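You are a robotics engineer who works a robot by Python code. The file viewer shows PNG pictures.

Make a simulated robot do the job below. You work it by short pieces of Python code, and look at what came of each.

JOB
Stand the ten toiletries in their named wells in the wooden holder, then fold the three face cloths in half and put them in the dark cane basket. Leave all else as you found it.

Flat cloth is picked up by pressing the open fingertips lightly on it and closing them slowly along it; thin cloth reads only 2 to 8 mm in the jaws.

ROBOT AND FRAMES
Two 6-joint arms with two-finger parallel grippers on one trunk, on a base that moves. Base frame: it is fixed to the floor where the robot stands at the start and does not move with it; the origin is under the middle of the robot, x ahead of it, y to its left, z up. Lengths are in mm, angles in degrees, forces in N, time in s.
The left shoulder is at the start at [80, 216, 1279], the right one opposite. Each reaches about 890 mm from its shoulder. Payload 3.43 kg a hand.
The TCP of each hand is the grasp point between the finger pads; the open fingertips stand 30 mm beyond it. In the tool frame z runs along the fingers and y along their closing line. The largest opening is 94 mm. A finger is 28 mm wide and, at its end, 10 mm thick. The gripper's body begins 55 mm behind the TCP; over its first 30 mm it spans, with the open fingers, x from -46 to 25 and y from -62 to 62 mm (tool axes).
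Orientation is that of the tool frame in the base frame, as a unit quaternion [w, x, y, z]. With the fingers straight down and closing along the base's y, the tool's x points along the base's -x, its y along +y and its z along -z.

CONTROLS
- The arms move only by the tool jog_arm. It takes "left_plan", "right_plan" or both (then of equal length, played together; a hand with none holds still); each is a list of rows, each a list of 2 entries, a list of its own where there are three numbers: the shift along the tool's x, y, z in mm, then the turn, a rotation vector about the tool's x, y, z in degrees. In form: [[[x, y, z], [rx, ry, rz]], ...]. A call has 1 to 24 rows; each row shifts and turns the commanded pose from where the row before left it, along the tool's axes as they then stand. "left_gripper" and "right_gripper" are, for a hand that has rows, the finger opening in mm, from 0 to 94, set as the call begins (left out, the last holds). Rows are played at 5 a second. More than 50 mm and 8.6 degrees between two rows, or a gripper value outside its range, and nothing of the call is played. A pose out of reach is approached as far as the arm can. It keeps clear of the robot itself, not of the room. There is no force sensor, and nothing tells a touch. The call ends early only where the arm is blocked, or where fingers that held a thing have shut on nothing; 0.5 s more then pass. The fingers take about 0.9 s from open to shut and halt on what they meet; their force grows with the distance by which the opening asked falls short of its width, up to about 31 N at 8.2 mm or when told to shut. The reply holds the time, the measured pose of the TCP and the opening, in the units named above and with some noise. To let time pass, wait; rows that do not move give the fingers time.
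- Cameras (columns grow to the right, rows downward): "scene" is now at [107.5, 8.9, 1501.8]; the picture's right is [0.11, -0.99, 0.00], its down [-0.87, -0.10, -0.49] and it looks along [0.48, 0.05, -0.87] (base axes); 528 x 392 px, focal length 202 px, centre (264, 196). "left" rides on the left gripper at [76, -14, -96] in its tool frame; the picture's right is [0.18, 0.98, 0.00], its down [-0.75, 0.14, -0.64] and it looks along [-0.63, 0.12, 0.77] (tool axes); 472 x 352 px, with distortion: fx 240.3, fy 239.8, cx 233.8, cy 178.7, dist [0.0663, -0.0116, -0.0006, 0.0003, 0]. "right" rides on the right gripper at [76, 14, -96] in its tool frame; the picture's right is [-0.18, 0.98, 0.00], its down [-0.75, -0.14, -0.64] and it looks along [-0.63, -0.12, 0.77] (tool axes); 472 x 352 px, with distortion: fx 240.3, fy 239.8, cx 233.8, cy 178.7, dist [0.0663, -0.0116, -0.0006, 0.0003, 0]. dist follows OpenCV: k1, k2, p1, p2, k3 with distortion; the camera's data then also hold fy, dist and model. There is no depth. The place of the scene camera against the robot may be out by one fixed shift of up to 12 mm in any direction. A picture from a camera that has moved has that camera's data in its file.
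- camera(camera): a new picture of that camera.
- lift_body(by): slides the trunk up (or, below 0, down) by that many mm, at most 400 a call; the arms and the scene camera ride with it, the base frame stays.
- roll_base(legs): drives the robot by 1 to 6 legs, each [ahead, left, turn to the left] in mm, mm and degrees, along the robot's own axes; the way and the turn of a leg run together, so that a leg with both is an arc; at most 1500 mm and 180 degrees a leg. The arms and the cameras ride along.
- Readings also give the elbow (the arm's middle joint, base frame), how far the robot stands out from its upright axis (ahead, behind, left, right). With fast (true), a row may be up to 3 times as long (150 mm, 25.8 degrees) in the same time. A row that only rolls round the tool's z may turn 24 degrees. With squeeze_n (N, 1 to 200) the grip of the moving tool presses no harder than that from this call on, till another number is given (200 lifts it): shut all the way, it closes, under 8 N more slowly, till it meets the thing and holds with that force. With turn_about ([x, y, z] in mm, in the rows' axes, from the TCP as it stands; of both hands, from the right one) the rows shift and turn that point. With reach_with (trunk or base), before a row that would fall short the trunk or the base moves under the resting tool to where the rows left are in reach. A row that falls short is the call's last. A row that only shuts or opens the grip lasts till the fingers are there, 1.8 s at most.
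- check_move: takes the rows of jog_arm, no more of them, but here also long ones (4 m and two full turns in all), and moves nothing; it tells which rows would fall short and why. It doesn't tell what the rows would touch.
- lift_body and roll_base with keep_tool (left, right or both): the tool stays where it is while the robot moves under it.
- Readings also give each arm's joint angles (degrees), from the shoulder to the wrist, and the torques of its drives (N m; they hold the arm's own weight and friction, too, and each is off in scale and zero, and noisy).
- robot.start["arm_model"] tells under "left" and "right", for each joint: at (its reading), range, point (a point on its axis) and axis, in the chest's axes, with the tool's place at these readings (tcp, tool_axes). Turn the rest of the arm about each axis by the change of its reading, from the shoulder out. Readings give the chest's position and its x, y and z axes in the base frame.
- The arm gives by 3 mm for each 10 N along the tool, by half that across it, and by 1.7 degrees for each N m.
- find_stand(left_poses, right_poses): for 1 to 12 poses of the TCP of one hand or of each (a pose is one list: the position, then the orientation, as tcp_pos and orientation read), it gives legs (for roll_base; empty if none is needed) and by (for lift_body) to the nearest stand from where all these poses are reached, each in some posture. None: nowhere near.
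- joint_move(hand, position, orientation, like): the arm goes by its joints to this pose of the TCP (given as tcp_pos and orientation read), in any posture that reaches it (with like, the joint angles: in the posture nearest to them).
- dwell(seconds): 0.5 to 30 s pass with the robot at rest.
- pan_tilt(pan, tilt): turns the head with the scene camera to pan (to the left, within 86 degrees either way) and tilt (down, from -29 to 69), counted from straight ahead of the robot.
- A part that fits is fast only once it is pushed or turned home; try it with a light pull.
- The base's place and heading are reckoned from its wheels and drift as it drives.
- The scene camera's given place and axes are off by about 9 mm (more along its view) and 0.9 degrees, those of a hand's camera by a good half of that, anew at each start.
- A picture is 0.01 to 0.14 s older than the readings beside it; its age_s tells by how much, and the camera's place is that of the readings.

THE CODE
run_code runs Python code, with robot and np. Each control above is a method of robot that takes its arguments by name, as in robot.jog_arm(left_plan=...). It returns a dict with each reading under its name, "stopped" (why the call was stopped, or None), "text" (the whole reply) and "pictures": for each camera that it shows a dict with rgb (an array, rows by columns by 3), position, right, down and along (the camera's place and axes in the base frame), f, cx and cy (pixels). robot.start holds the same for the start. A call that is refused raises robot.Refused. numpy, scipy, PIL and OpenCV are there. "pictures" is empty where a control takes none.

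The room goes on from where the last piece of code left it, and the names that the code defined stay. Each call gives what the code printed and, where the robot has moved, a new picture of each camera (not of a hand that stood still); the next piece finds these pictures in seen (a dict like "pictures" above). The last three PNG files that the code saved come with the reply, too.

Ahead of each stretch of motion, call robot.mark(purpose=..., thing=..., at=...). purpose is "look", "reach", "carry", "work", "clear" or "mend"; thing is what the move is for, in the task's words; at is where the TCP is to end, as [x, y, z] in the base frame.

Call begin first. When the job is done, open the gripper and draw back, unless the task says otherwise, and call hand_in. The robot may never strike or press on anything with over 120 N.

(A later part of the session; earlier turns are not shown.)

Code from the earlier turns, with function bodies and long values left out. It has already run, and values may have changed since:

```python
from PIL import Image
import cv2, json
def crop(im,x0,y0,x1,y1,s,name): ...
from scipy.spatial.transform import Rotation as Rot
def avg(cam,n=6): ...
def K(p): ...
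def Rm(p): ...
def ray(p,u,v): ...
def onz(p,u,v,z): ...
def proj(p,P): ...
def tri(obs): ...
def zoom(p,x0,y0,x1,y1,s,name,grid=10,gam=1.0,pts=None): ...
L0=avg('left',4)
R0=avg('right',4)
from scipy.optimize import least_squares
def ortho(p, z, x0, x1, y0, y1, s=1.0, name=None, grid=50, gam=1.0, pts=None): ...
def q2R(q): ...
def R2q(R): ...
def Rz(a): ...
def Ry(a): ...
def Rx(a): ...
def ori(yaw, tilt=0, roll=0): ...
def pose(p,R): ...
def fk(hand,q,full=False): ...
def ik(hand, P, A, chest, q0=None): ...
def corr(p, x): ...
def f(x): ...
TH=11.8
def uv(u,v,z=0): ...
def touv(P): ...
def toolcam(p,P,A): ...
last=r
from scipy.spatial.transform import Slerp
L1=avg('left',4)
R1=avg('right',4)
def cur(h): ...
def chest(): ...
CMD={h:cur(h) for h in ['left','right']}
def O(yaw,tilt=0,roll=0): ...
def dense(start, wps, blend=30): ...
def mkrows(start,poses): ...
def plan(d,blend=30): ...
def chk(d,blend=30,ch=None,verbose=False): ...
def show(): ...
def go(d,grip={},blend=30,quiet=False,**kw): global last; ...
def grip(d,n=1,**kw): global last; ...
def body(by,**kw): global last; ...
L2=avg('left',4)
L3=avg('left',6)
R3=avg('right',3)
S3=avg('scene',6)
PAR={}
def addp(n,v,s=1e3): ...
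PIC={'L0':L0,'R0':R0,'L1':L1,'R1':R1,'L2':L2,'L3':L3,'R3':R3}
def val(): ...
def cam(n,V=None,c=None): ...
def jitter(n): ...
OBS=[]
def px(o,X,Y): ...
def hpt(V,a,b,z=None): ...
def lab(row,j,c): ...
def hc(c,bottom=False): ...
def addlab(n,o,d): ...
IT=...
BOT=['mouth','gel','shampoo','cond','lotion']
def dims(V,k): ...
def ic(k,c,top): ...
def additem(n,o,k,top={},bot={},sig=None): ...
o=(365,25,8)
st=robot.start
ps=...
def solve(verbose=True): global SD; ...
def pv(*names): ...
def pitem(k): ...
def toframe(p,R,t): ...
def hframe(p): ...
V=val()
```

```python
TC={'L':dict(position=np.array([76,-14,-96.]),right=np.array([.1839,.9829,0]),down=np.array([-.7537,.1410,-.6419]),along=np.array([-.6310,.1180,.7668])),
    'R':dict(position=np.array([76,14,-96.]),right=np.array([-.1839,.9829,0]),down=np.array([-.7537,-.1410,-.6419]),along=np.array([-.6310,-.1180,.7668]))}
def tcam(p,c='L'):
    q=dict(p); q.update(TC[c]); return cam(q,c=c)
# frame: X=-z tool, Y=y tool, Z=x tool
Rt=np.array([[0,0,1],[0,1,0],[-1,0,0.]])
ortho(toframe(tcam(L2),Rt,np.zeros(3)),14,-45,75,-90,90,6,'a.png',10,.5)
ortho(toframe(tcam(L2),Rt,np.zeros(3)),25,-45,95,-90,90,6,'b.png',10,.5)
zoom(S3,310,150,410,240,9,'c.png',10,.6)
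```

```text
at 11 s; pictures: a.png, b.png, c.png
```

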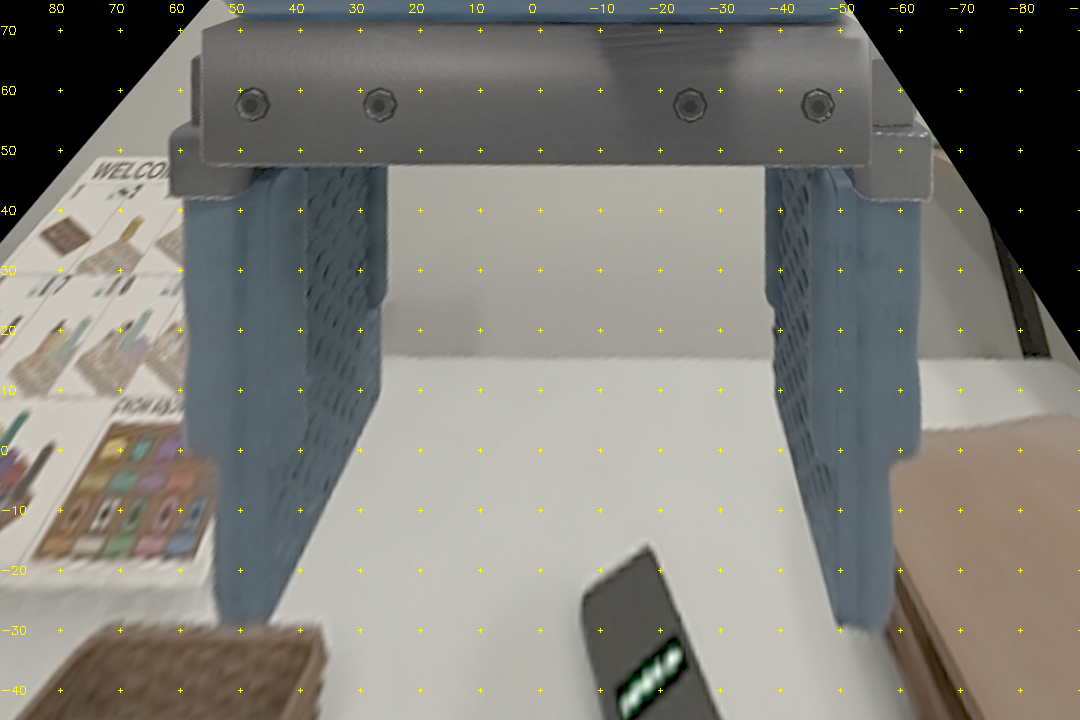

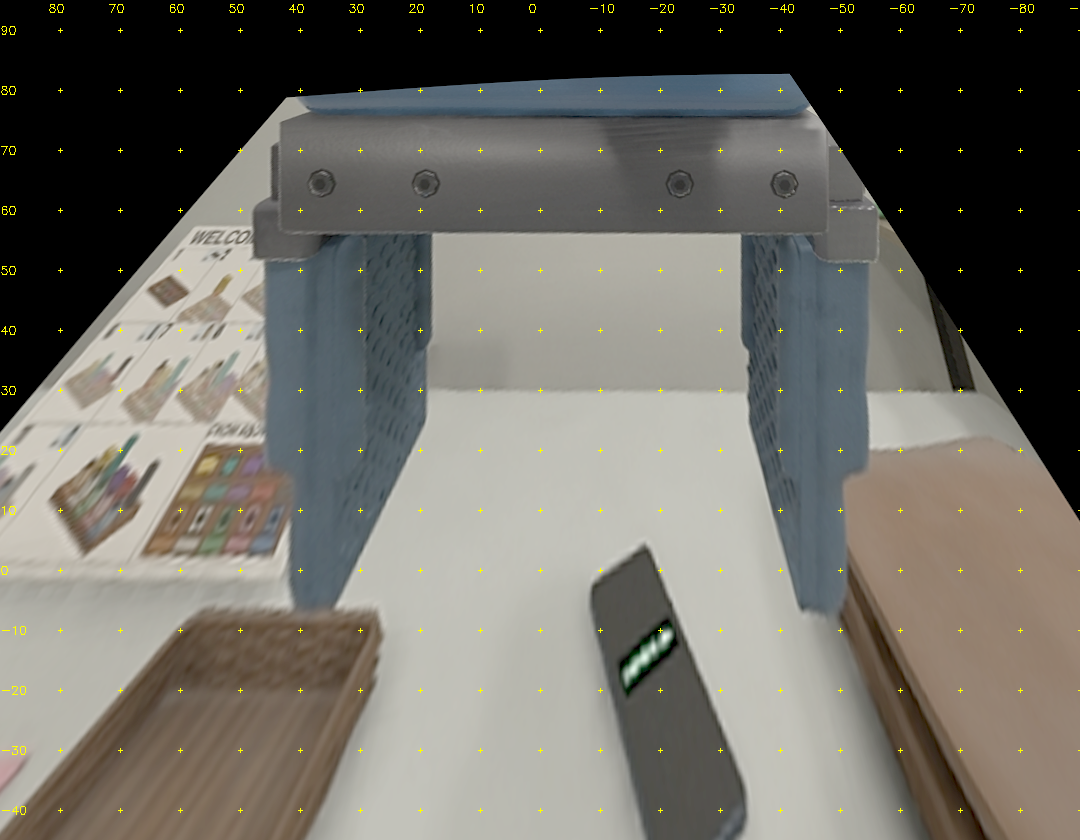

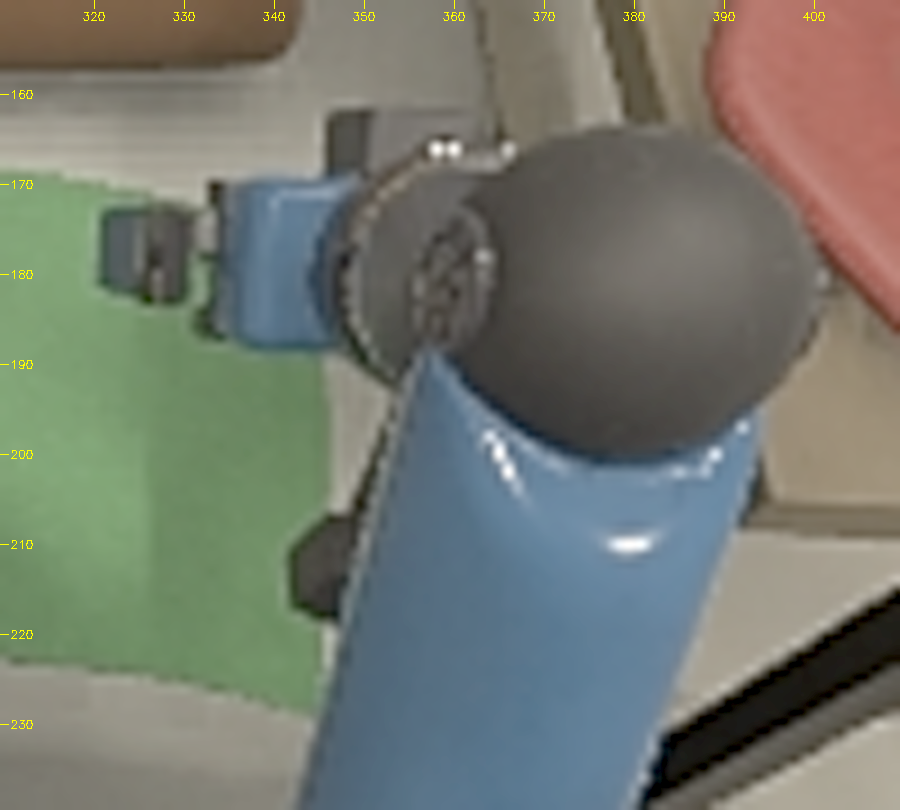

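```python
import time
q=dict(L2);q.update(TC['L']);PIC['LT']=q
tc=tcam(L2)
def fromortho(X,Y,xpl,top): return proj(tc,[xpl,90-X/6,-(top-Y/6)])[0]
addp('sx',25,1.5);addp('sz',-64,5);addp('sy1',21,5);addp('sy2',39,5)
for (X,Y),f in [((321,184),lambda V:[V['sx'],V['sy2'],V['sz']]),((426,184),lambda V:[V['sx'],V['sy1'],V['sz']]),((680,184),lambda V:[V['sx'],-V['sy1'],V['sz']]),((785,184),lambda V:[V['sx'],-V['sy2'],V['sz']])]:
    OBS.append(('LT',f,*fromortho(X,Y,25,95),.5,'screw'))
for (X,Y),sx,sy in [((269,626),1,1),((836,621),1,-1),((381,396),-1,1),((774,396),-1,-1)]:
    OBS.append(('LT',(lambda V,sx=sx,sy=sy:[sx*V['fw'],sy*V['fo'],V['fz']]),*fromortho(X,Y,14,75),.7,'tip'))
solve()
pv(*['L%d'%i for i in range(6)]);pv('fw','fo','fz','sx');pv(*'hu hv hyaw hz hp bedz z0'.split())
for k in list(IT)+['bot']: pitem(k)
WELL={'soap':('b',0),'dental':('b',1),'cap':('b',2),'vanity':('b',3),'comb':('b',4),'shampoo':('f',0),'cond':('f',1),'gel':('f',2),'lotion':('f',3),'mouth':('f',4)}
def wellpos(k,V=None):
    V=V or val(); r,j=WELL[k]; return hpt(V,41. if r=='b' else -27.,(2-j)*V['hp'],V['hz']-20)
def itemboxes(k,placed):
    V=val(); w,d,h=dims(V,k)
    P,y=(wellpos(k),V['hyaw']) if placed else (uv(V[k+'_u'],V[k+'_v'],V['z0']),V[k+'_y'])
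    B=[(P+[0,0,h/2],Rz(TH+y),np.array([d,w,h])/2,k)]
    if k in BOT: B.append((P+[0,0,V['bot_c']/2],Rz(TH+y),np.array([19,19,V['bot_c']])/2,k))
    return B
def boxpts(lo,hi,st=3.):
    g=[np.linspace(a,b,max(2,int((b-a)/st)+1)) for a,b in zip(lo,hi)]
    P=np.stack(np.meshgrid(*g,indexing='ij'),-1).reshape(-1,3)
    return P[((np.abs(P-lo)<1e-6)|(np.abs(P-hi)<1e-6)).any(1)]
BODY=np.r_[boxpts([-25,-47,-130],[25,47,-55]),boxpts([-46,-28,-110],[-25,28,-55]),boxpts([64,-34,-127],[104,4,-87]),boxpts([25,-22,-135],[70,0,-105])]
def gpts(o):
    F=np.r_[boxpts([-14,o/2,0],[14,o/2+10,30],2),boxpts([-15,o/2,-42],[15,o/2+15,0],2),boxpts([-16,o/2,-55],[16,o/2+16,-42])]
    return np.r_[F,F*[1,-1,1],BODY]
def clearance(P,A,o,boxes):
    X=gpts(o)@A.T+P; out={}
    for c,R,hs,k in boxes:
        q=np.abs((X-c)@R)-hs; d=(np.linalg.norm(np.maximum(q,0),axis=1)+np.minimum(q.max(1),0)).min(); out[k]=min(out.get(k,1e9),d)
    return {k:round(v,1) for k,v in sorted(out.items(),key=lambda t:t[1])[:3]}
# grasp: (yaw offset to item, tilt, opening, height of pad centre above item base)
G={'comb':(0,22,46,92),'soap':(90,15,38,42),'shampoo':(0,30,42,40),'cap':(0,33,58,42),'vanity':(90,9,38,42),'dental':(0,22,46,92),'mouth':(0,28,42,40),'gel':(0,32,42,40),'cond':(0,35,42,40),'lotion':(0,32,42,40)}
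PADZ=14.
def gpose(k,placed,V=None):
    V=V or val(); dy,t,o,hh=G[k]
    P,y=(wellpos(k,V),V['hyaw']) if placed else (uv(V[k+'_u'],V[k+'_v'],V['z0']),V[k+'_y'])
    A=O(y+dy,t); return P+[0,0,hh]-A[:,2]*PADZ,A
ORDER=['comb','soap','shampoo','cap','vanity','dental','mouth','gel','cond','lotion']
def review(dz=0):
  ch=chest()+[0,0,dz,0]
  for i,k in enumerate(ORDER):
    bx=[b for j,m in enumerate(ORDER) if m!=k for b in itemboxes(m,j<i)]
    P,A=gpose(k,0);P2,A2=gpose(k,1); w=dims(val(),k)[0 if G[k][0]==0 else 1]
    q,e=ik('left',P,A,ch,last['left_joint angles']);q2,e2=ik('left',P2+[0,0,35],A2,ch,last['left_joint angles'])
    print(k,clearance(P,A,G[k][2],bx),'| place',clearance(P2,A2,w+10,bx),'\n    ',q,round(e,1),q2,round(e2,1))
review()
```

```text
rms 0.4 bad [('R1', 'f2fl', array([-1.6,  0.5])), ('R1', 'b1fl', array([-1.8,  0.2])), ('R1', 'b0nr', array([ 1.7, -0.3])), ('L3', 'cond0fl', array([0.2, 1.7]))]
L0=0.54±0.39, L1=0.75±0.59, L2=1.53±1.51, L3=0.03±0.14, L4=0.19±0.15, L5=0.27±0.10
fw=13.45±0.26, fo=47.39±0.51, fz=29.95±0.68, sx=24.80±0.91
hu=590.76±1.55, hv=59.18±1.34, hyaw=-0.59±0.17, hz=584.93±2.20, hp=57.03±0.34, bedz=561.34±2.67, z0=563.29±1.89
dental_u=807.03±1.52, dental_v=3.49±0.90, dental_y=-67.46±0.65, dental_w=27.51±0.37, dental_d=19.67±0.41, dental_h=109.12±0.77
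soap_u=843.76±1.65, soap_v=112.21±0.73, soap_y=-50.21±0.58, soap_w=41.79±0.50, soap_d=19.48±0.46, soap_h=57.16±0.69
comb_u=832.27±1.61, comb_v=181.78±0.79, comb_y=-6.18±0.83, comb_w=26.86±0.44, comb_d=19.30±0.48, comb_h=109.14±0.84
vanity_u=833.35±1.70, vanity_v=232.27±1.02, vanity_y=-61.51±0.64, vanity_w=42.14±0.69, vanity_d=19.80±0.43, vanity_h=56.64±0.81
cap_u=918.94±1.95, cap_v=66.19±0.90, cap_y=-3.71±0.74, cap_w=41.20±0.50, cap_d=19.26±0.67, cap_h=56.39±0.63
mouth_u=850.79±1.69, mouth_v=38.58±0.89, mouth_y=16.68±1.59
gel_u=880.26±1.83, gel_v=-15.67±1.07, gel_y=-36.29±2.00
shampoo_u=896.20±1.89, shampoo_v=118.31±0.88, shampoo_y=0.97±1.93
cond_u=894.50±1.88, cond_v=165.19±0.94, cond_y=41.27±1.84
lotion_u=904.49±1.97, lotion_v=222.25±1.14, lotion_y=-13.79±2.82
bot_w=25.66±0.37, bot_h=52.86±0.67, bot_c=68.40±0.76
comb {'vanity': np.float64(15.5), 'soap': np.float64(29.3), 'cond': np.float64(36.5)} | place {'dental': np.float64(144.9), 'mouth': np.float64(200.9), 'gel': np.float64(214.9)} 
     [  6.8  36.2   0.   73.1   4.2 -87.7 -10.6] 0.0 [ -27.4   15.8    0.   113.9  -11.  -109.8   23. ] 0.0
soap {'shampoo': np.float64(8.7), 'dental': np.float64(15.1), 'mouth': np.float64(21.1)} | place {'comb': np.float64(86.0), 'dental': np.float64(130.8), 'vanity': np.float64(152.6)} 
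     [ -4.5  46.3   0.   47.  -10.8 -82.9  46.4] 0.0 [  -1.7   15.2    0.   104.2  -17.5 -115.    84.3] 17.7
shampoo {'cond': np.float64(-1.7), 'cap': np.float64(0.2), 'mouth': np.float64(29.4)} | place {'soap': np.float64(38.1), 'comb': np.float64(182.2), 'vanity': np.float64(226.7)} 
     [ -0.7  42.3   0.   50.2  -1.9 -62.6   3.9] 0.0 [  9.  -10.6   0.  131.9   3.9 -91.6  -6.7] 0.0
cap {'mouth': np.float64(15.6), 'dental': np.float64(22.8), 'gel': np.float64(24.7)} | place {'soap': np.float64(52.6), 'comb': np.float64(54.3), 'shampoo': np.float64(60.3)} 
     [ -4.6  47.2   0.   40.3  -1.8 -54.5   3.3] 0.0 [-12.8  -0.6   0.  121.1  -7.5 -88.3  12. ] 0.0
vanity {'lotion': np.float64(27.5), 'cond': np.float64(42.3), 'soap': np.float64(107.7)} | place {'comb': np.float64(7.6), 'cap': np.float64(20.8), 'dental': np.float64(112.5)} 
     [  8.8  47.3   0.   45.9  -3.3 -84.9  21.6] 0.0 [ -20.2   19.5    0.    98.   -10.1 -115.   106.5] 24.8
dental {'mouth': np.float64(11.0), 'gel': np.float64(30.9), 'soap': np.float64(125.7)} | place {'soap': np.float64(16.5), 'cap': np.float64(17.3), 'shampoo': np.float64(51.9)} 
     [ -4.4  41.    0.   64.4  19.2 -94.1 -58. ] 0.0 [  -2.3    9.3    0.   123.3   -1.4 -110.6    2.7] 0.0
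mouth {'gel': np.float64(11.5), 'comb': np.float64(66.9), 'vanity': np.float64(77.0)} | place {'comb': np.float64(38.7), 'vanity': np.float64(39.1), 'cap': np.float64(76.1)} 
     [-11.7  37.7   0.   59.2 -14.3 -72.7  31.4] 0.0 [-34.9   0.2   0.  121.7 -16.2 -98.3  30.3] 0.0
gel {'cap': np.float64(99.0), 'dental': np.float64(99.5), 'cond': np.float64(101.4)} | place {'cap': np.float64(38.0), 'vanity': np.float64(38.6), 'dental': np.float64(40.8)} 
     [ -6.8  44.    0.   46.3  16.2 -62.4 -31.7] 0.0 [-16.2 -10.4   0.  131.   -9.1 -89.8  14.9] 0.0
cond {'lotion': np.float64(10.3), 'cap': np.float64(131.2), 'dental': np.float64(132.3)} | place {'shampoo': np.float64(11.4), 'gel': np.float64(11.4), 'dental': np.float64(37.7)} 
     [ -3.9  47.3   0.   38.9 -27.9 -63.6  54.4] 0.0 [ -3.9 -14.3   0.  133.1  -2.9 -83.9   4.5] 0.0
lotion {'soap': np.float64(111.1), 'dental': np.float64(137.5), 'shampoo': np.float64(173.0)} | place {'gel': np.float64(11.4), 'mouth': np.float64(11.4), 'vanity': np.float64(37.7)} 
     [ 12.1  46.4   0.   41.7  14.6 -59.3 -28.4] 0.0 [-27.2  -6.8   0.  127.6 -14.6 -91.9  24.1] 0.0
at 11 s; pictures: none, as the robot has not moved
```

```python
def clearance(P,A,o,boxes):
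    X=gpts(o)@A.T+P; out={}
    for c,R,hs,k in boxes:
        q=np.abs((X-c)@R)-hs; d=(np.linalg.norm(np.maximum(q,0),axis=1)+np.minimum(q.max(1),0)).min(); out[k]=min(out.get(k,1e9),d)
    return {k:round(float(v),1) for k,v in sorted(out.items(),key=lambda t:t[1])[:2]}
def gpose(k,placed,V=None):
    V=V or val(); dy,t,o,hh=G[k]
    P,y=(wellpos(k,V),V['hyaw']) if placed else (uv(V[k+'_u'],V[k+'_v'],V['z0']),V[k+'_y'])
    if placed and k in BOT: dy=0
    A=O(y+dy,t); return P+[0,0,hh]-A[:,2]*PADZ,A
G={'comb':(0,22,46,92),'soap':(90,12,36,42),'shampoo':(0,28,37,42),'cap':(0,30,58,42),'vanity':(90,9,38,44),'dental':(0,22,44,94),'mouth':(0,26,40,40),'gel':(0,28,42,40),'cond':(-90,32,37,42),'lotion':(0,28,42,40)}
ORDER=['comb','soap','cond','shampoo','cap','vanity','dental','mouth','gel','lotion']
review(30)
print()
G2=dict(G); G['cap']=(0,30,52,46); G['vanity']=(90,9,34,47); G['cond']=(-90,32,40,40);G['shampoo']=(0,28,42,40)
ORDER=['soap','cap','vanity','dental','comb','lotion','cond','shampoo','mouth','gel']
review(30)
```

```text
comb {'vanity': 15.5, 'soap': 29.3} | place {'dental': 144.9, 'mouth': 200.9} 
     [  6.8  35.2   0.   69.4   4.2 -83.  -11. ] 0.0 [ -27.4   13.4    0.   111.2  -10.7 -104.8   24. ] 0.0
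soap {'shampoo': 9.6, 'dental': 18.0} | place {'comb': 92.0, 'dental': 132.4} 
     [ -3.7  50.    0.   34.9  -8.7 -76.6  46.7] 0.0 [  -0.1   15.5    0.   100.3  -13.3 -115.    85.5] 2.3
cond {'shampoo': 0.1, 'lotion': 1.4} | place {'soap': 38.8, 'comb': 133.0} 
     [ 11.7  58.6   0.   12.5  32.2 -55.7 -73. ] 10.5 [ -3.7 -14.    0.  128.7  -2.6 -82.8   4.5] 0.0
shampoo {'cap': 2.7, 'mouth': 32.5} | place {'cond': 11.4, 'soap': 38.4} 
     [ -0.6  45.1   0.   40.5  -1.9 -57.7   4. ] 0.0 [  8.8 -11.1   0.  127.7   3.6 -88.8  -6.9] 0.0
cap {'mouth': 18.6, 'dental': 21.8} | place {'cond': 21.0, 'soap': 52.6} 
     [ -4.6  55.6   0.   18.9  -1.9 -44.6   3.6] 0.0 [-12.4  -0.6   0.  116.4  -6.7 -86.6  12.2] 0.0
vanity {'lotion': 27.5, 'soap': 108.9} | place {'comb': 7.9, 'cap': 20.8} 
     [  8.8  48.3   0.   39.   -3.3 -78.9  21.9] 0.0 [ -20.1   19.9    0.    94.    -9.5 -115.   107.2] 8.5
dental {'mouth': 12.7, 'gel': 32.3} | place {'soap': 18.3, 'cap': 19.1} 
     [ -4.4  40.3   0.   60.5  19.2 -89.9 -59.5] 0.0 [  -2.3    6.7    0.   120.7   -1.3 -105.4    2.9] 0.0
mouth {'gel': 12.4, 'comb': 70.2} | place {'comb': 39.0, 'vanity': 39.4} 
     [-11.3  39.4   0.   51.4 -13.5 -68.4  32.3] 0.0 [-34.2  -0.7   0.  117.5 -14.7 -95.   31.2] 0.0
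gel {'dental': 104.4, 'cap': 106.8} | place {'cond': 11.4, 'cap': 38.5} 
     [ -7.4  49.6   0.   31.5  14.9 -56.7 -32.7] 0.0 [-15.3  -9.8   0.  126.1  -7.7 -89.3  14.8] 0.0
lotion {'soap': 119.5, 'dental': 140.2} | place {'mouth': 11.4, 'gel': 11.4} 
     [ 11.6  55.    0.   20.5  14.1 -50.4 -30.2] 0.0 [-25.9  -6.4   0.  122.9 -12.4 -91.1  24.1] 0.0

soap {'shampoo': 9.6, 'comb': 15.6} | place {'dental': 132.4, 'comb': 141.4} 
     [ -3.7  50.    0.   34.9  -8.7 -76.6  46.7] 0.0 [  -0.1   15.5    0.   100.3  -13.3 -115.    85.5] 2.3
cap {'shampoo': -2.2, 'mouth': 20.6} | place {'soap': 52.6, 'dental': 139.9} 
     [ -4.6  54.1   0.   22.9  -1.8 -47.    3.5] 0.0 [-12.4  -0.4   0.  117.   -6.7 -87.3  12.1] 0.0
vanity {'comb': -3.9, 'lotion': 28.6} | place {'cap': 20.8, 'dental': 112.8} 
     [  8.8  48.1   0.   39.8  -3.3 -79.6  21.9] 0.0 [ -20.2   19.8    0.    94.4   -9.6 -115.   107.2] 10.3
dental {'mouth': 12.7, 'gel': 32.3} | place {'soap': 18.3, 'cap': 19.1} 
     [ -4.4  40.3   0.   60.5  19.2 -89.9 -59.5] 0.0 [  -2.3    6.7    0.   120.7   -1.3 -105.4    2.9] 0.0
comb {'cond': 36.5, 'lotion': 40.9} | place {'vanity': 17.0, 'cap': 66.9} 
     [  6.8  35.2   0.   69.4   4.2 -83.  -11. ] 0.0 [ -27.4   13.4    0.   111.2  -10.7 -104.8   24. ] 0.0
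lotion {'cond': 5.0, 'shampoo': 54.8} | place {'vanity': 38.2, 'cap': 39.4} 
     [ 11.6  55.    0.   20.5  14.1 -50.4 -30.2] 0.0 [-25.9  -6.4   0.  122.9 -12.4 -91.1  24.1] 0.0
cond {'shampoo': -0.8, 'mouth': 79.9} | place {'dental': 38.0, 'soap': 38.8} 
     [ 11.7  58.4   0.   12.5  32.3 -55.5 -73.1] 11.2 [ -3.7 -14.1   0.  128.4  -2.6 -82.4   4.5] 0.0
shampoo {'mouth': 29.8, 'gel': 79.7} | place {'cond': 11.4, 'soap': 38.4} 
     [ -0.6  45.2   0.   39.9  -1.9 -57.2   4. ] 0.0 [  8.8 -11.3   0.  127.4   3.6 -88.4  -6.9] 0.0
mouth {'gel': 12.4, 'comb': 70.2} | place {'lotion': 11.4, 'comb': 39.0} 
     [-11.3  39.4   0.   51.4 -13.5 -68.4  32.3] 0.0 [-34.2  -0.7   0.  117.5 -14.7 -95.   31.2] 0.0
gel {'dental': 104.4, 'cap': 106.8} | place {'lotion': 11.4, 'cond': 11.4} 
     [ -7.4  49.6   0.   31.5  14.9 -56.7 -32.7] 0.0 [-15.3  -9.8   0.  126.1  -7.7 -89.3  14.8] 0.0
at 11 s; pictures: none, as the robot has not moved
```

```python
def itemboxes(k,placed):
    V=val(); w,d,h=dims(V,k)
    P,y=(wellpos(k),V['hyaw']) if placed else (uv(V[k+'_u'],V[k+'_v'],V['z0']),V[k+'_y'])
    if k not in BOT: return [(P+[0,0,h/2],Rz(TH+y),np.array([d,w,h])/2,k)]
    B=[(P+[0,0,h/2],Rz(TH+y),np.array([d,w,h])/2,k)]
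    for a in range(0,180,30): B.append((P+[0,0,V['bot_c']/2],Rz(a),np.array([19.3,5.2,V['bot_c']])/2,k))
    return B
def best(k,dy,t,hh,others,pad=14,xo=0):
    V=val(); A=O(V[k+'_y']+dy,t); w=dims(V,k)[0 if dy==0 else 1]
    bx=[b for m in others for b in itemboxes(m,0)]
    out=[]
    for m in [3,4,5,6,8]:
        P=uv(V[k+'_u'],V[k+'_v'],V['z0']+hh)-A[:,2]*pad+xo*np.array([-A[1,1],A[0,1],0])*-1
        c=clearance(P,A,w+2*m,bx); out.append((m,c))
    print(k,dy,t,hh,pad,xo,out)
for pad,hh in [(14,42),(19,42)]:
    best('lotion',0,28,hh,['cond','vanity'],pad)
    best('cond',0,33,hh,['shampoo'],pad)
    best('cond',-90,33,hh,['shampoo'],pad)
    best('shampoo',0,28,hh,['cap'],pad)
    best('shampoo',0,28,hh,['cap','cond'],pad)
    best('cap',0,30,hh+4,['shampoo'],pad)
best('cond',0,33,42,['shampoo'],19,-5);best('cond',0,33,42,['shampoo'],19,5)
```

```text
lotion 0 28 42 14 0 [(3, {'cond': 10.3, 'vanity': 26.6}), (4, {'cond': 9.4, 'vanity': 27.1}), (5, {'cond': 8.6, 'vanity': 27.8}), (6, {'cond': 7.8, 'vanity': 28.4}), (8, {'cond': 6.3, 'vanity': 29.7})]
cond 0 33 42 14 0 [(3, {'shampoo': -3.9}), (4, {'shampoo': -4.0}), (5, {'shampoo': -4.7}), (6, {'shampoo': -5.5}), (8, {'shampoo': -6.0})]
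cond -90 33 42 14 0 [(3, {'shampoo': 1.8}), (4, {'shampoo': 1.1}), (5, {'shampoo': 0.5}), (6, {'shampoo': -0.2}), (8, {'shampoo': -1.5})]
shampoo 0 28 42 14 0 [(3, {'cap': 5.4}), (4, {'cap': 4.4}), (5, {'cap': 3.4}), (6, {'cap': 2.4}), (8, {'cap': 0.4})]
shampoo 0 28 42 14 0 [(3, {'cond': 2.3, 'cap': 5.4}), (4, {'cond': 2.0, 'cap': 4.4}), (5, {'cond': 1.0, 'cap': 3.4}), (6, {'cond': 0.0, 'cap': 2.4}), (8, {'cond': -1.4, 'cap': 0.4})]
cap 0 30 46 14 0 [(3, {'shampoo': -0.5}), (4, {'shampoo': -1.4}), (5, {'shampoo': -2.2}), (6, {'shampoo': -2.2}), (8, {'shampoo': -2.5})]
lotion 0 28 42 19 0 [(3, {'cond': 13.4, 'vanity': 26.6}), (4, {'cond': 12.7, 'vanity': 27.2}), (5, {'cond': 12.1, 'vanity': 27.8}), (6, {'cond': 11.1, 'vanity': 28.4}), (8, {'cond': 9.1, 'vanity': 29.8})]
cond 0 33 42 19 0 [(3, {'shampoo': -3.1}), (4, {'shampoo': -3.1}), (5, {'shampoo': -3.1}), (6, {'shampoo': -3.1}), (8, {'shampoo': -3.1})]
cond -90 33 42 19 0 [(3, {'shampoo': 3.8}), (4, {'shampoo': 3.2}), (5, {'shampoo': 2.6}), (6, {'shampoo': 1.9}), (8, {'shampoo': 0.6})]
shampoo 0 28 42 19 0 [(3, {'cap': 5.3}), (4, {'cap': 4.3}), (5, {'cap': 3.3}), (6, {'cap': 2.3}), (8, {'cap': 0.3})]
shampoo 0 28 42 19 0 [(3, {'cond': 3.0, 'cap': 5.3}), (4, {'cond': 2.0, 'cap': 4.3}), (5, {'cond': 1.0, 'cap': 3.3}), (6, {'cond': 0.0, 'cap': 2.3}), (8, {'cond': -1.4, 'cap': 0.3})]
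cap 0 30 46 19 0 [(3, {'shampoo': 2.0}), (4, {'shampoo': 1.0}), (5, {'shampoo': 0.0}), (6, {'shampoo': -0.9}), (8, {'shampoo': -2.3})]
cond 0 33 42 19 -5 [(3, {'shampoo': -3.1}), (4, {'shampoo': -3.2}), (5, {'shampoo': -4.0}), (6, {'shampoo': -4.2}), (8, {'shampoo': -5.5})]
cond 0 33 42 19 5 [(3, {'shampoo': -2.2}), (4, {'shampoo': -2.6}), (5, {'shampoo': -2.6}), (6, {'shampoo': -3.1}), (8, {'shampoo': -3.1})]
at 11 s; pictures: none, as the robot has not moved
```

```python
# grasp: yaw offset to item, tilt, opening, pad height over item base, pad z, shift along fingers' width, yaw offset at the well
G={'comb':[0,22,46,92,14,0,0],'soap':[90,24,36,42,15,0,90],'lotion':[0,28,40,42,17,0,0],'cond':[-90,32,36,42,18,-5,0],'shampoo':[0,28,34,42,17,0,0],
   'cap':[0,30,58,42,15,0,0],'vanity':[90,24,38,43,16,0,-90],'dental':[0,22,44,94,15,0,0],'mouth':[0,26,40,40,14,0,0],'gel':[0,28,42,40,14,0,0]}
ORDER=['comb','soap','lotion','cond','shampoo','cap','vanity','dental','mouth','gel']
def gpose(k,placed,V=None):
    V=V or val(); dy,t,o,hh,pad,xo,dp=G[k]
    P,y=(wellpos(k,V),V['hyaw']+dp) if placed else (uv(V[k+'_u'],V[k+'_v'],V['z0']),V[k+'_y']+dy)
    A=O(y,t); return P+[0,0,hh]-A[:,2]*pad+xo*(Rz(TH+y)@[1,0,0]),A
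review(-35)
def wire(c,R,hs):
    E=[]
    for ax in range(3):
        o=[i for i in range(3) if i!=ax]
        for s1 in(-1,1):
            for s2 in(-1,1):
                a=np.zeros(3);a[o[0]]=s1;a[o[1]]=s2;b=a.copy();a[ax]=-1;b[ax]=1
                E.append((c+R@(a*hs),c+R@(b*hs)))
    return E
def overlay(p,E,box,s,name,gam=.7,col=(0,255,255)):
    zoom(p,*box,s,name,10,gam); im=np.array(Image.open(name))
    for e in E:
        a,b=e[:2]; P=np.linspace(a,b,max(3,int(np.linalg.norm(a-b)/2.5)))
        if (((P-p['position'])@p['along'])<20).any(): continue
        for u,v in proj(p,P):
            if abs(u)<1e4 and abs(v)<1e4: cv2.circle(im,(int(round((u-box[0]+.5)*s)),int(round((v-box[1]+.5)*s))),1,e[2] if len(e)>2 else col,-1)
    Image.fromarray(im).save(name)
def itemwire(k,placed=0):
    B=itemboxes(k,placed); E=wire(*B[0][:3])
    if k in BOT:
        c=B[1][0]+[0,0,B[1][2][2]]; ps=[c+9.7*np.array([np.cos(t),np.sin(t),0]) for t in np.linspace(0,2*np.pi,13)]; E+=list(zip(ps[:-1],ps[1:]))
    return E
def snap(n,c='left',m=4):
    PIC[n]=avg(c,m); jitter(n); PIC[n]['tool']=cur(c); return cam(n)
P,A=gpose('comb',0); pre=P-50*A[:,2]
d={'left':[(pre,A,130)]}; chk(d)
robot.mark(purpose='reach',thing='comb',at=list(P))
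go(d,{'left':G['comb'][2]})
c=snap('L4')
overlay(c,sum([itemwire(k) for k in IT],[]),(60,0,400,240),3.5,'a.png')
```

```text
comb {'vanity': 15.5, 'soap': 29.3} | place {'dental': 144.9, 'mouth': 200.9} 
     [  6.8  37.8   0.   76.7   4.2 -92.9 -10.2] 0.0 [ -27.4   18.8    0.   116.6  -11.5 -115.    21.8] 2.0
soap {'shampoo': 7.8, 'dental': 12.6} | place {'comb': 65.2, 'dental': 126.8} 
     [ -6.8  41.1   0.   61.1 -17.7 -85.9  47. ] 0.0 [  -6.2   15.5    0.   106.9  -29.4 -115.    81.5] 30.8
lotion {'cond': 9.2, 'vanity': 29.2} | place {'comb': 42.9, 'soap': 128.7} 
     [ 11.6  48.4   0.   46.5  11.6 -69.3 -25.3] 0.0 [ -26.1   -1.2    0.   131.4  -12.8 -104.6   21.2] 0.0
cond {'shampoo': 5.9, 'vanity': 35.9} | place {'soap': 45.8, 'lotion': 68.6} 
     [ 12.5  52.3   0.   37.6  28.3 -74.3 -63.4] 0.0 [ -3.8  -9.8   0.  138.7  -2.7 -96.9   3.9] 0.0
shampoo {'cap': 4.2, 'mouth': 33.9} | place {'cond': 11.5, 'soap': 39.8} 
     [ -0.7  43.4   0.   55.9  -1.7 -71.4   3.5] 0.0 [   8.9   -5.8    0.   136.3    3.7 -102.7   -6. ] 0.0
cap {'mouth': 20.5, 'dental': 22.0} | place {'lotion': 22.4, 'cond': 22.4} 
     [ -4.6  48.7   0.   45.   -1.5 -63.7   3. ] 0.0 [-12.4   4.    0.  124.2  -6.8 -98.8  10.7] 0.0
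vanity {'soap': 77.4, 'cap': 110.9} | place {'cap': 13.9, 'lotion': 25.3} 
     [  6.7  36.3   0.   70.2  -9.4 -84.3  22.7] 0.0 [  -4.6   17.7    0.   106.1   27.8 -115.   -69.7] 13.8
dental {'mouth': 15.1, 'gel': 33.8} | place {'soap': 19.2, 'cap': 20.0} 
     [ -4.3  42.4   0.   68.6  19.5 -99.5 -56.1] 0.0 [  -2.3   12.     0.   126.7   -1.5 -115.     2.6] 7.3
mouth {'gel': 12.4, 'comb': 70.2} | place {'lotion': 11.4, 'comb': 39.0} 
     [-11.3  39.4   0.   63.1 -12.8 -79.8  29.5] 0.0 [ -34.2    4.1    0.   125.   -15.4 -106.8   28. ] 0.0
gel {'dental': 104.4, 'cap': 106.8} | place {'lotion': 11.4, 'cond': 11.4} 
     [ -7.4  46.5   0.   49.3  13.1 -71.  -28.7] 0.0 [ -15.3   -4.7    0.   134.2   -7.8 -102.4   13. ] 0.0
left 4 rows maxerr 0.0 min [   1.2   31.5    0.    83.     0.2 -109.6  -10.3] max [  7.2  35.5   0.   97.6   4.4 -96.9  -0.4] end [  7.2  35.5   0.   83.    4.4 -96.9 -10.3]
left uv [808.  184.6 714.5] err [-0.4  0.1 -0.1] ang 0.1 w 45.9 q [7.2, 35.4, 0.0, 83.3, 4.2, -97.1, -10.2]
right uv [ 570.5 -290.2  770.1] err [ 0.5 -0.1  0.1] ang 0.2 w 94.1 q [-1.6, 2.4, 0.0, 142.3, 0.0, -108.7, -0.3]
chest [ 123.4  -47.1 1058.9   10. ] stopped None
at 12 s; pictures: scene, left, a.png
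```

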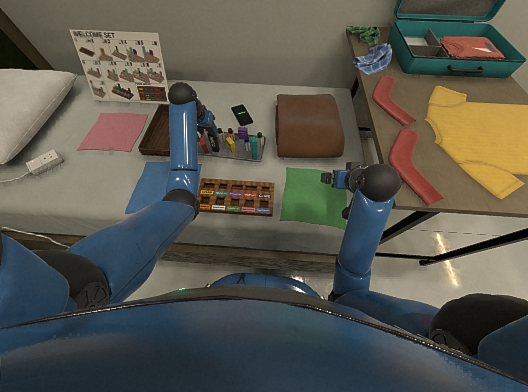

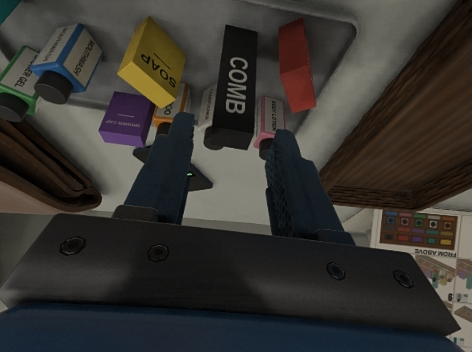

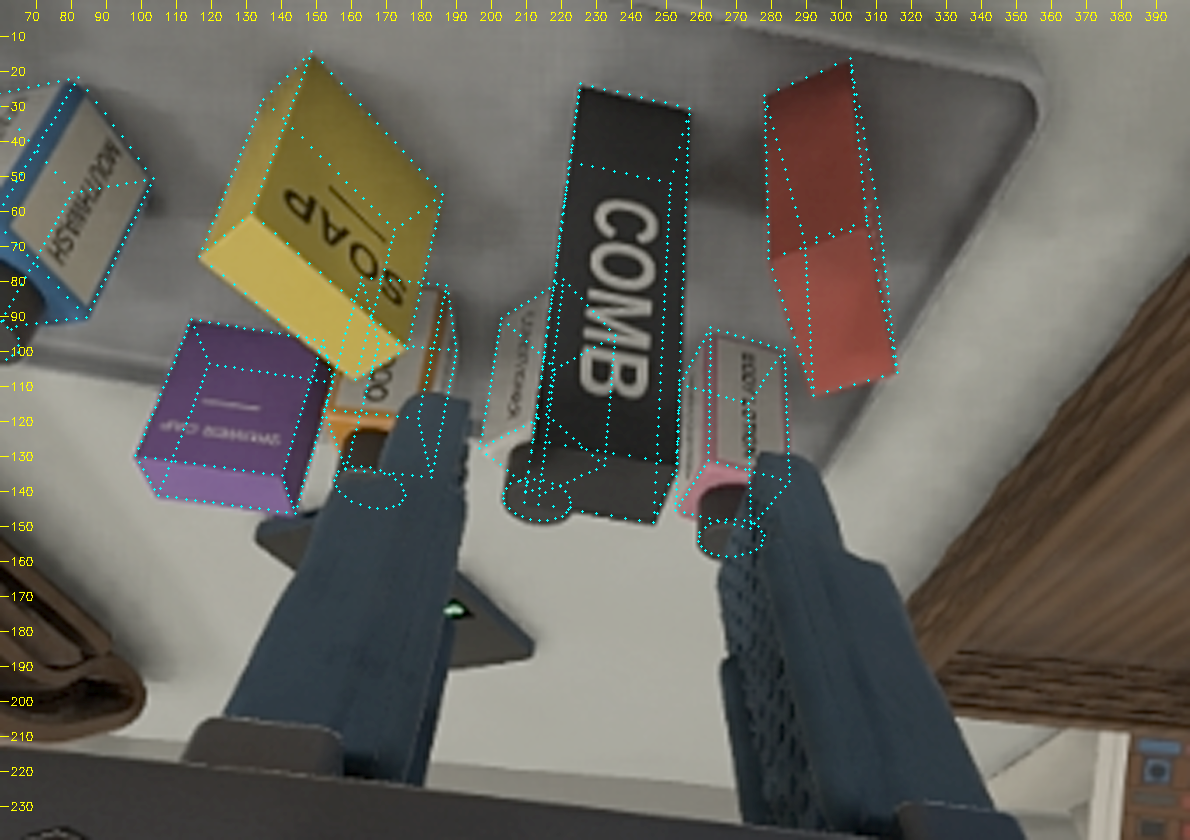

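```python
HELD={}
def pick(k,sq=7):
    P,A=gpose(k,0); robot.mark(purpose='reach',thing=NAME[k],at=[float(x) for x in P])
    ok=go({'left':[(P,A,90)]},quiet=True)
    if not ok: return False
    grip({'left':0},1,squeeze_n=sq)
    HELD['k']=k; HELD['pose']=cur('left'); return True
NAME={'comb':'comb','soap':'soap','lotion':'body lotion','cond':'conditioner','shampoo':'shampoo','cap':'shower cap','vanity':'vanity kit','dental':'dental kit','mouth':'mouthwash','gel':'shower gel'}
def heldwire(k,col=(0,255,255)):
    P0,A0=gpose(k,0); P,A=cur('left'); T=lambda x:P+A@(A0.T@(x-P0))
    return [(T(a),T(b),col) for a,b in itemwire(k)]
def holderwire(col=(255,255,0)):
    V=val();E=[]
    def rect(a0,a1,b0,b1,z): 
        c=[hpt(V,a,b,z) for a,b in[(a0,b0),(a0,b1),(a1,b1),(a1,b0)]]; return [(c[i],c[(i+1)%4],col) for i in range(4)]
    for k,(r,j) in WELL.items():
        w,d,h=dims(V,k); a=WA[r]; b=(2-j)*V['hp']
        E+=rect(a-d/2-1.5,a+d/2+1.5,b-w/2-1.5,b+w/2+1.5,V['hz']-4)
        E+=rect(V[r+'0'],V[r+'1'],b-V['lw'],b+V['lw'],V['hz'])
    return E+rect(-V['hB'],V['hB'],-V['hA'],V['hA'],V['hz'])
WA={'b':41.,'f':-27.}
pick('comb')
c=snap('L5')
overlay(c,itemwire('comb'),(120,0,360,240),4,'a.png')
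```

```text
{'left': 31.4} None
at 15 s; pictures: scene, left, a.png
```

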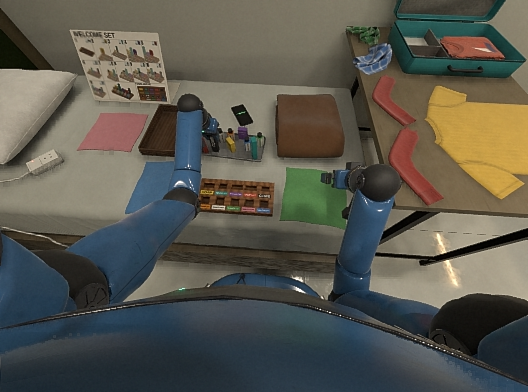

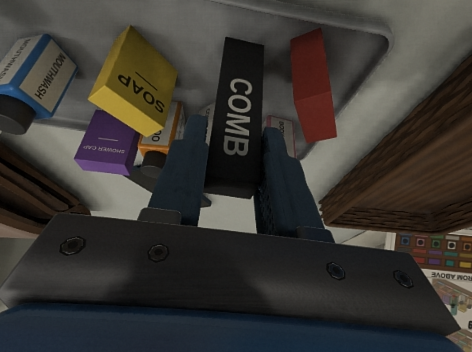

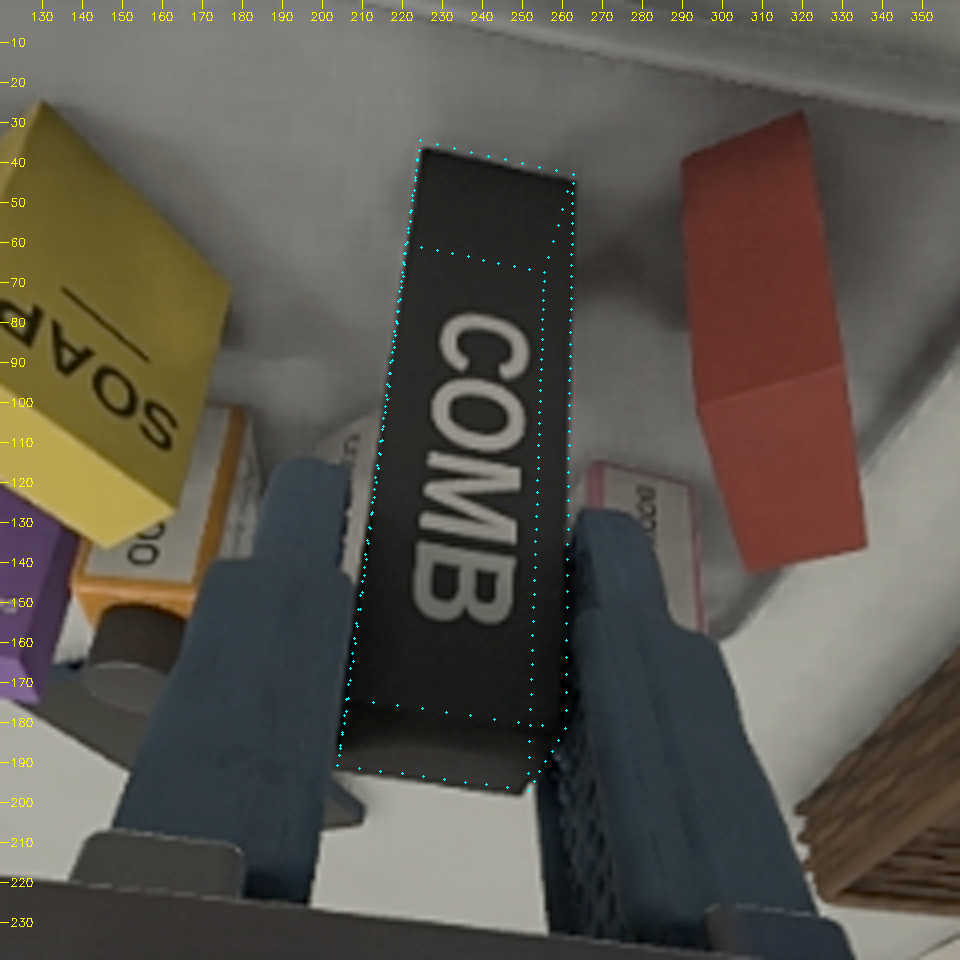

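```python
print(last['text'])
last=robot.dwell(seconds=0.5); print(last['left_gripper_width'],last['time'])
c=snap('L5')
overlay(c,itemwire('comb'),(120,0,360,240),4,'a.png',gam=.5)
```

```text
time: 14.9
left_tcp_pos: [772.4, 347.1, 667.9]
left_orientation: [0.19, -0.049, 0.98, 0.011]
left_gripper_width: 31.4
left_joint angles: [6.7, 36.0, 0.0, 73.4, 3.9, -87.7, -10.4]
left_joint torques: [0.14, 17.07, -0.18, 7.11, 0.11, 0.46, -0.03]
left_elbow: [397.0, 249.0, 788.0]
right_tcp_pos: [617.7, -167.4, 770.0]
right_orientation: [0.308, -0.099, 0.946, 0.031]
right_gripper_width: 94.1
right_joint angles: [-1.6, 2.4, 0.0, 142.3, 0.0, -108.7, -0.3]
right_joint torques: [0.04, 9.51, 0.02, 5.28, 0.05, 0.75, 0.0]
right_elbow: [290.0, -235.0, 699.0]
left joints allow a turn about the tool's z of: [160.0, -180.0]
trunk travel left (down, up): [-390.0, 450.0]
robot x, y, heading: [124.7, -48.0, 10.0]
stands out: [730.0, 410.0, 340.0, 340.0]
chest position: [123.3, -47.1, 1058.9]
chest axes: [[0.9848, 0.174, -0.0002], [-0.174, 0.9848, 0.0], [0.0002, 0.0001, 1.0]]
head pan, tilt: [6.5, 60.9]
31.4 15.4
at 15 s; pictures: scene, a.png
```

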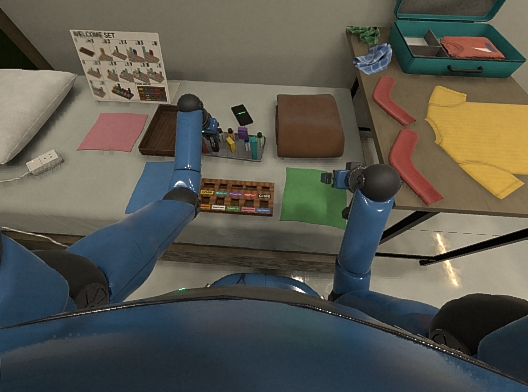

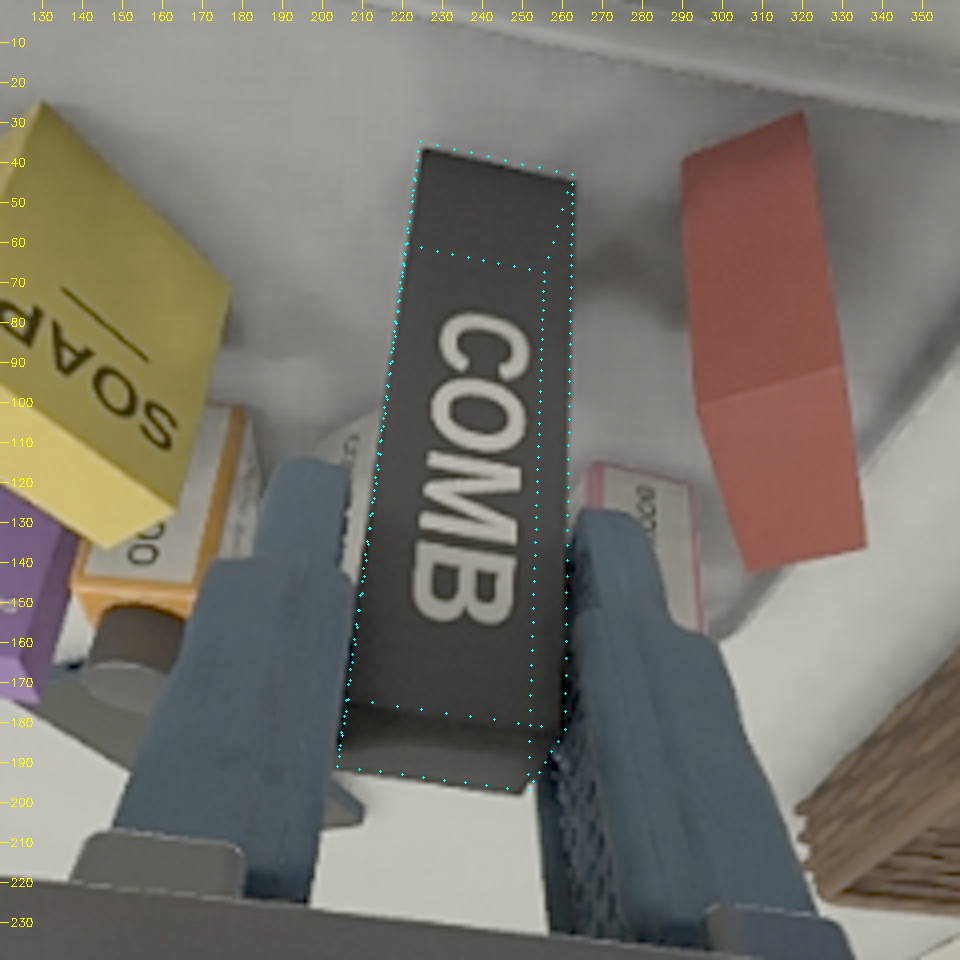

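```python
ortho(toframe(tcam(PIC['L5']),Rt,np.zeros(3)),14,-45,55,-45,45,10,'a.png',10,.45)
ortho(toframe(tcam(PIC['L4']),Rt,np.zeros(3)),14,-45,55,-45,45,10,'b.png',10,.45)
```

```text
at 15 s; pictures: a.png, b.png
```

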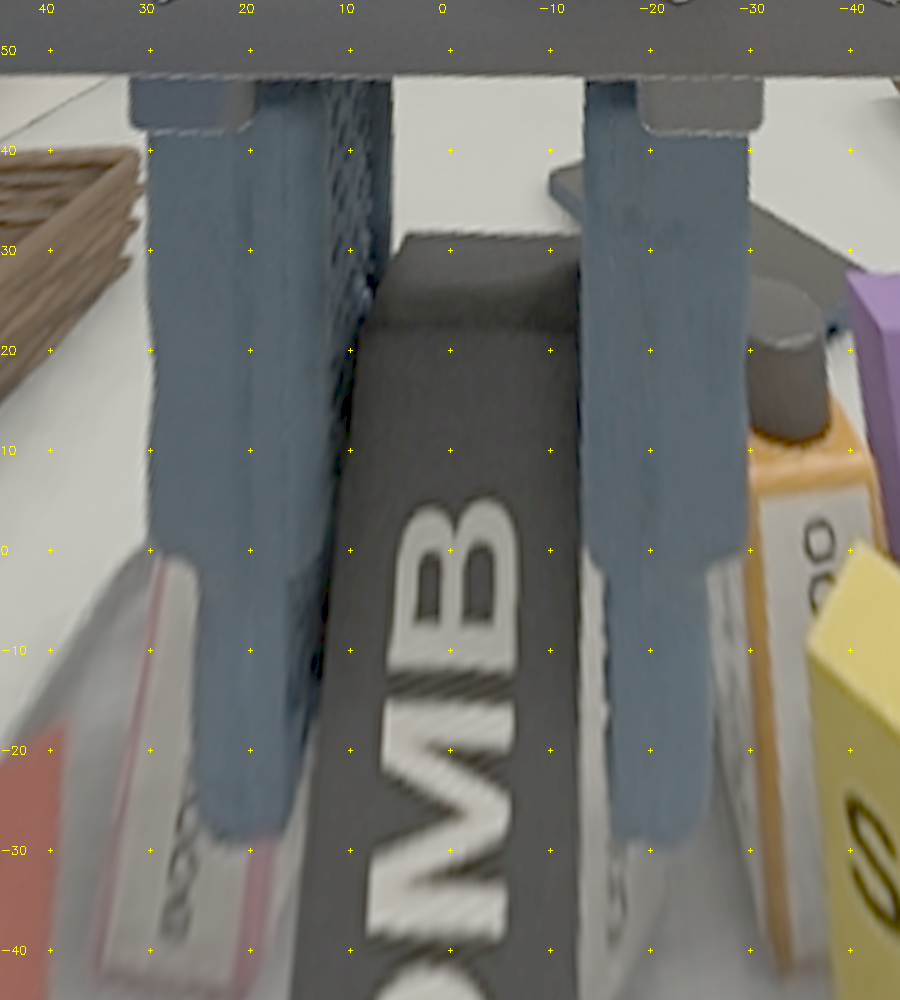

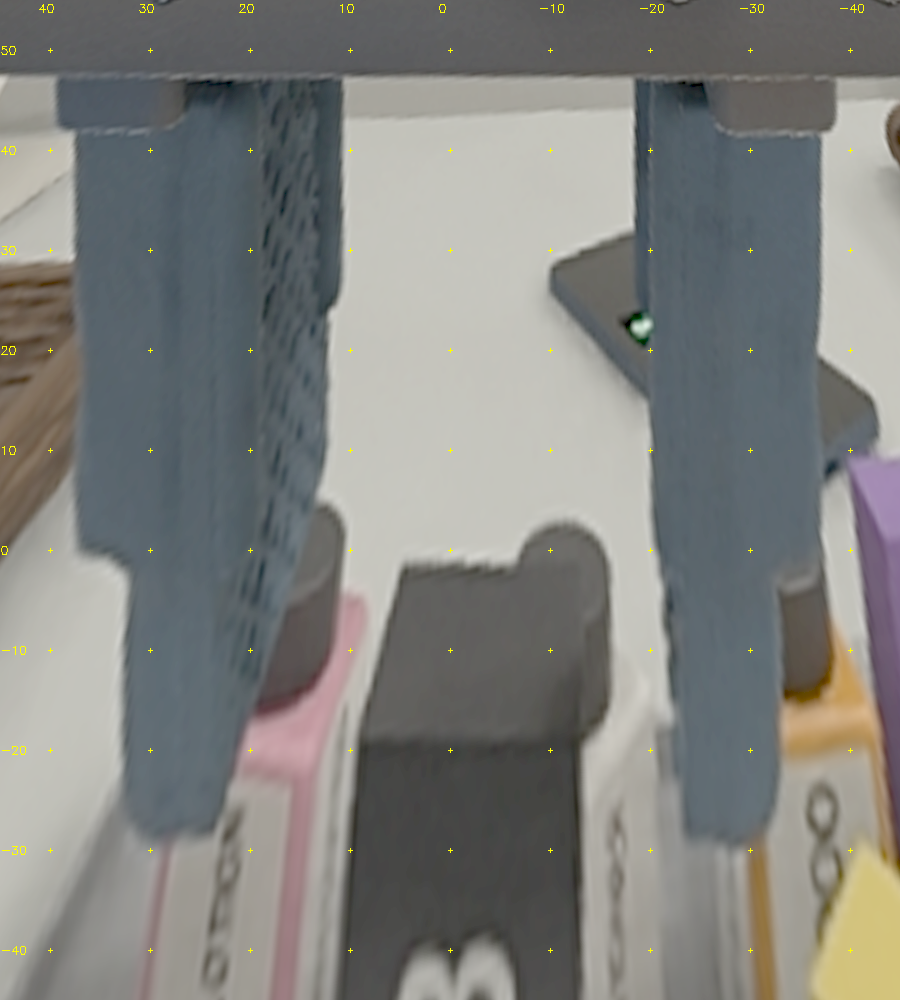

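```python
def carry(k,vias,hov=12,lift=22,sp=200):
    P,A=CMD['left']; P2,A2=gpose(k,1)
    H=P2+[0,0,20+hov]
    w=[(P+[0,0,lift],A,90,18)]
    n=len(vias)
    sl=Slerp([0,1],Rot.from_matrix([A,A2]))
    for v in vias: w.append((v[0],sl(v[1]).as_matrix(),sp,40))
    w.append((H,A2,110))
    return {'left':w}
def sweep(d,o,k=None,placed=(),skip=()):
    # least clearance of hand and load along a plan
    f,T=dense(CMD['left'],d['left']); V=val()
    bx=[b for m in IT if m!=k and m not in skip for b in itemboxes(m,m in placed)]
    if k: 
        P0,A0=gpose(k,0); c,R,hs,_=itemboxes(k,0)[0]; L=(boxpts(-hs,hs,4)@R.T+c-P0)@A0
    g=gpts(o)[::3]; m1={};m2={}
    for t in np.linspace(0,T,int(T*12)+2):
        P,A=f(t)
        for X,m in([(g@A.T+P,m1)]+([(L@A.T+P,m2)] if k else [])):
            for c,R,hs,kk in bx:
                if np.linalg.norm(c-P)>220: continue
                q=np.abs((X-c)@R)-hs; dd=(np.linalg.norm(np.maximum(q,0),axis=1)+np.minimum(q.max(1),0)).min(); m[kk]=min(m.get(kk,1e9),dd)
    s=lambda m:{a:round(float(b),1) for a,b in sorted(m.items(),key=lambda t:t[1])[:3]}
    print('hand',s(m1),'load',s(m2))
PLACED=[]
P,A=gpose('comb',0);P2,A2=gpose('comb',1)
d=carry('comb',[(P+uv(-60,-25,38),.2),(P2+uv(15,20,42),.95)])
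chk(d); sweep(d,31,'comb',PLACED)
robot.mark(purpose='carry',thing='comb',at=[float(x) for x in P2])
go(d)
c=snap('L6')
overlay(c,heldwire('comb')+holderwire(),(100,0,472,200),3.2,'a.png',gam=.6)
zoom(c,170,0,330,110,7,'b.png',gam=.6)
```

```text
left 10 rows maxerr 0.0 min [ -27.4   15.5    0.    74.4  -10.9 -109.8  -10.5] max [  6.8  36.5   0.  113.7   4.2 -89.4  23.1] end [ -27.4   15.5    0.   113.7  -10.9 -109.4   23.1]
hand {'vanity': 17.7, 'soap': 33.4, 'cond': 37.8} load {'vanity': 17.9, 'cond': 35.9, 'soap': 36.7}
left uv [625.2 -55.7 701.5] err [-0.  -0.5 -0.4] ang 0.3 w 31.4 q [-27.7, 15.5, 0.0, 113.7, -11.4, -109.2, 23.3]
right uv [ 570.4 -290.2  770. ] err [ 0.4 -0.1  0. ] ang 0.2 w 94.1 q [-1.6, 2.3, 0.0, 142.3, 0.0, -108.7, -0.3]
chest [ 123.3  -47.1 1058.9   10. ] stopped None
at 18 s; pictures: scene, left, a.png, b.png
```

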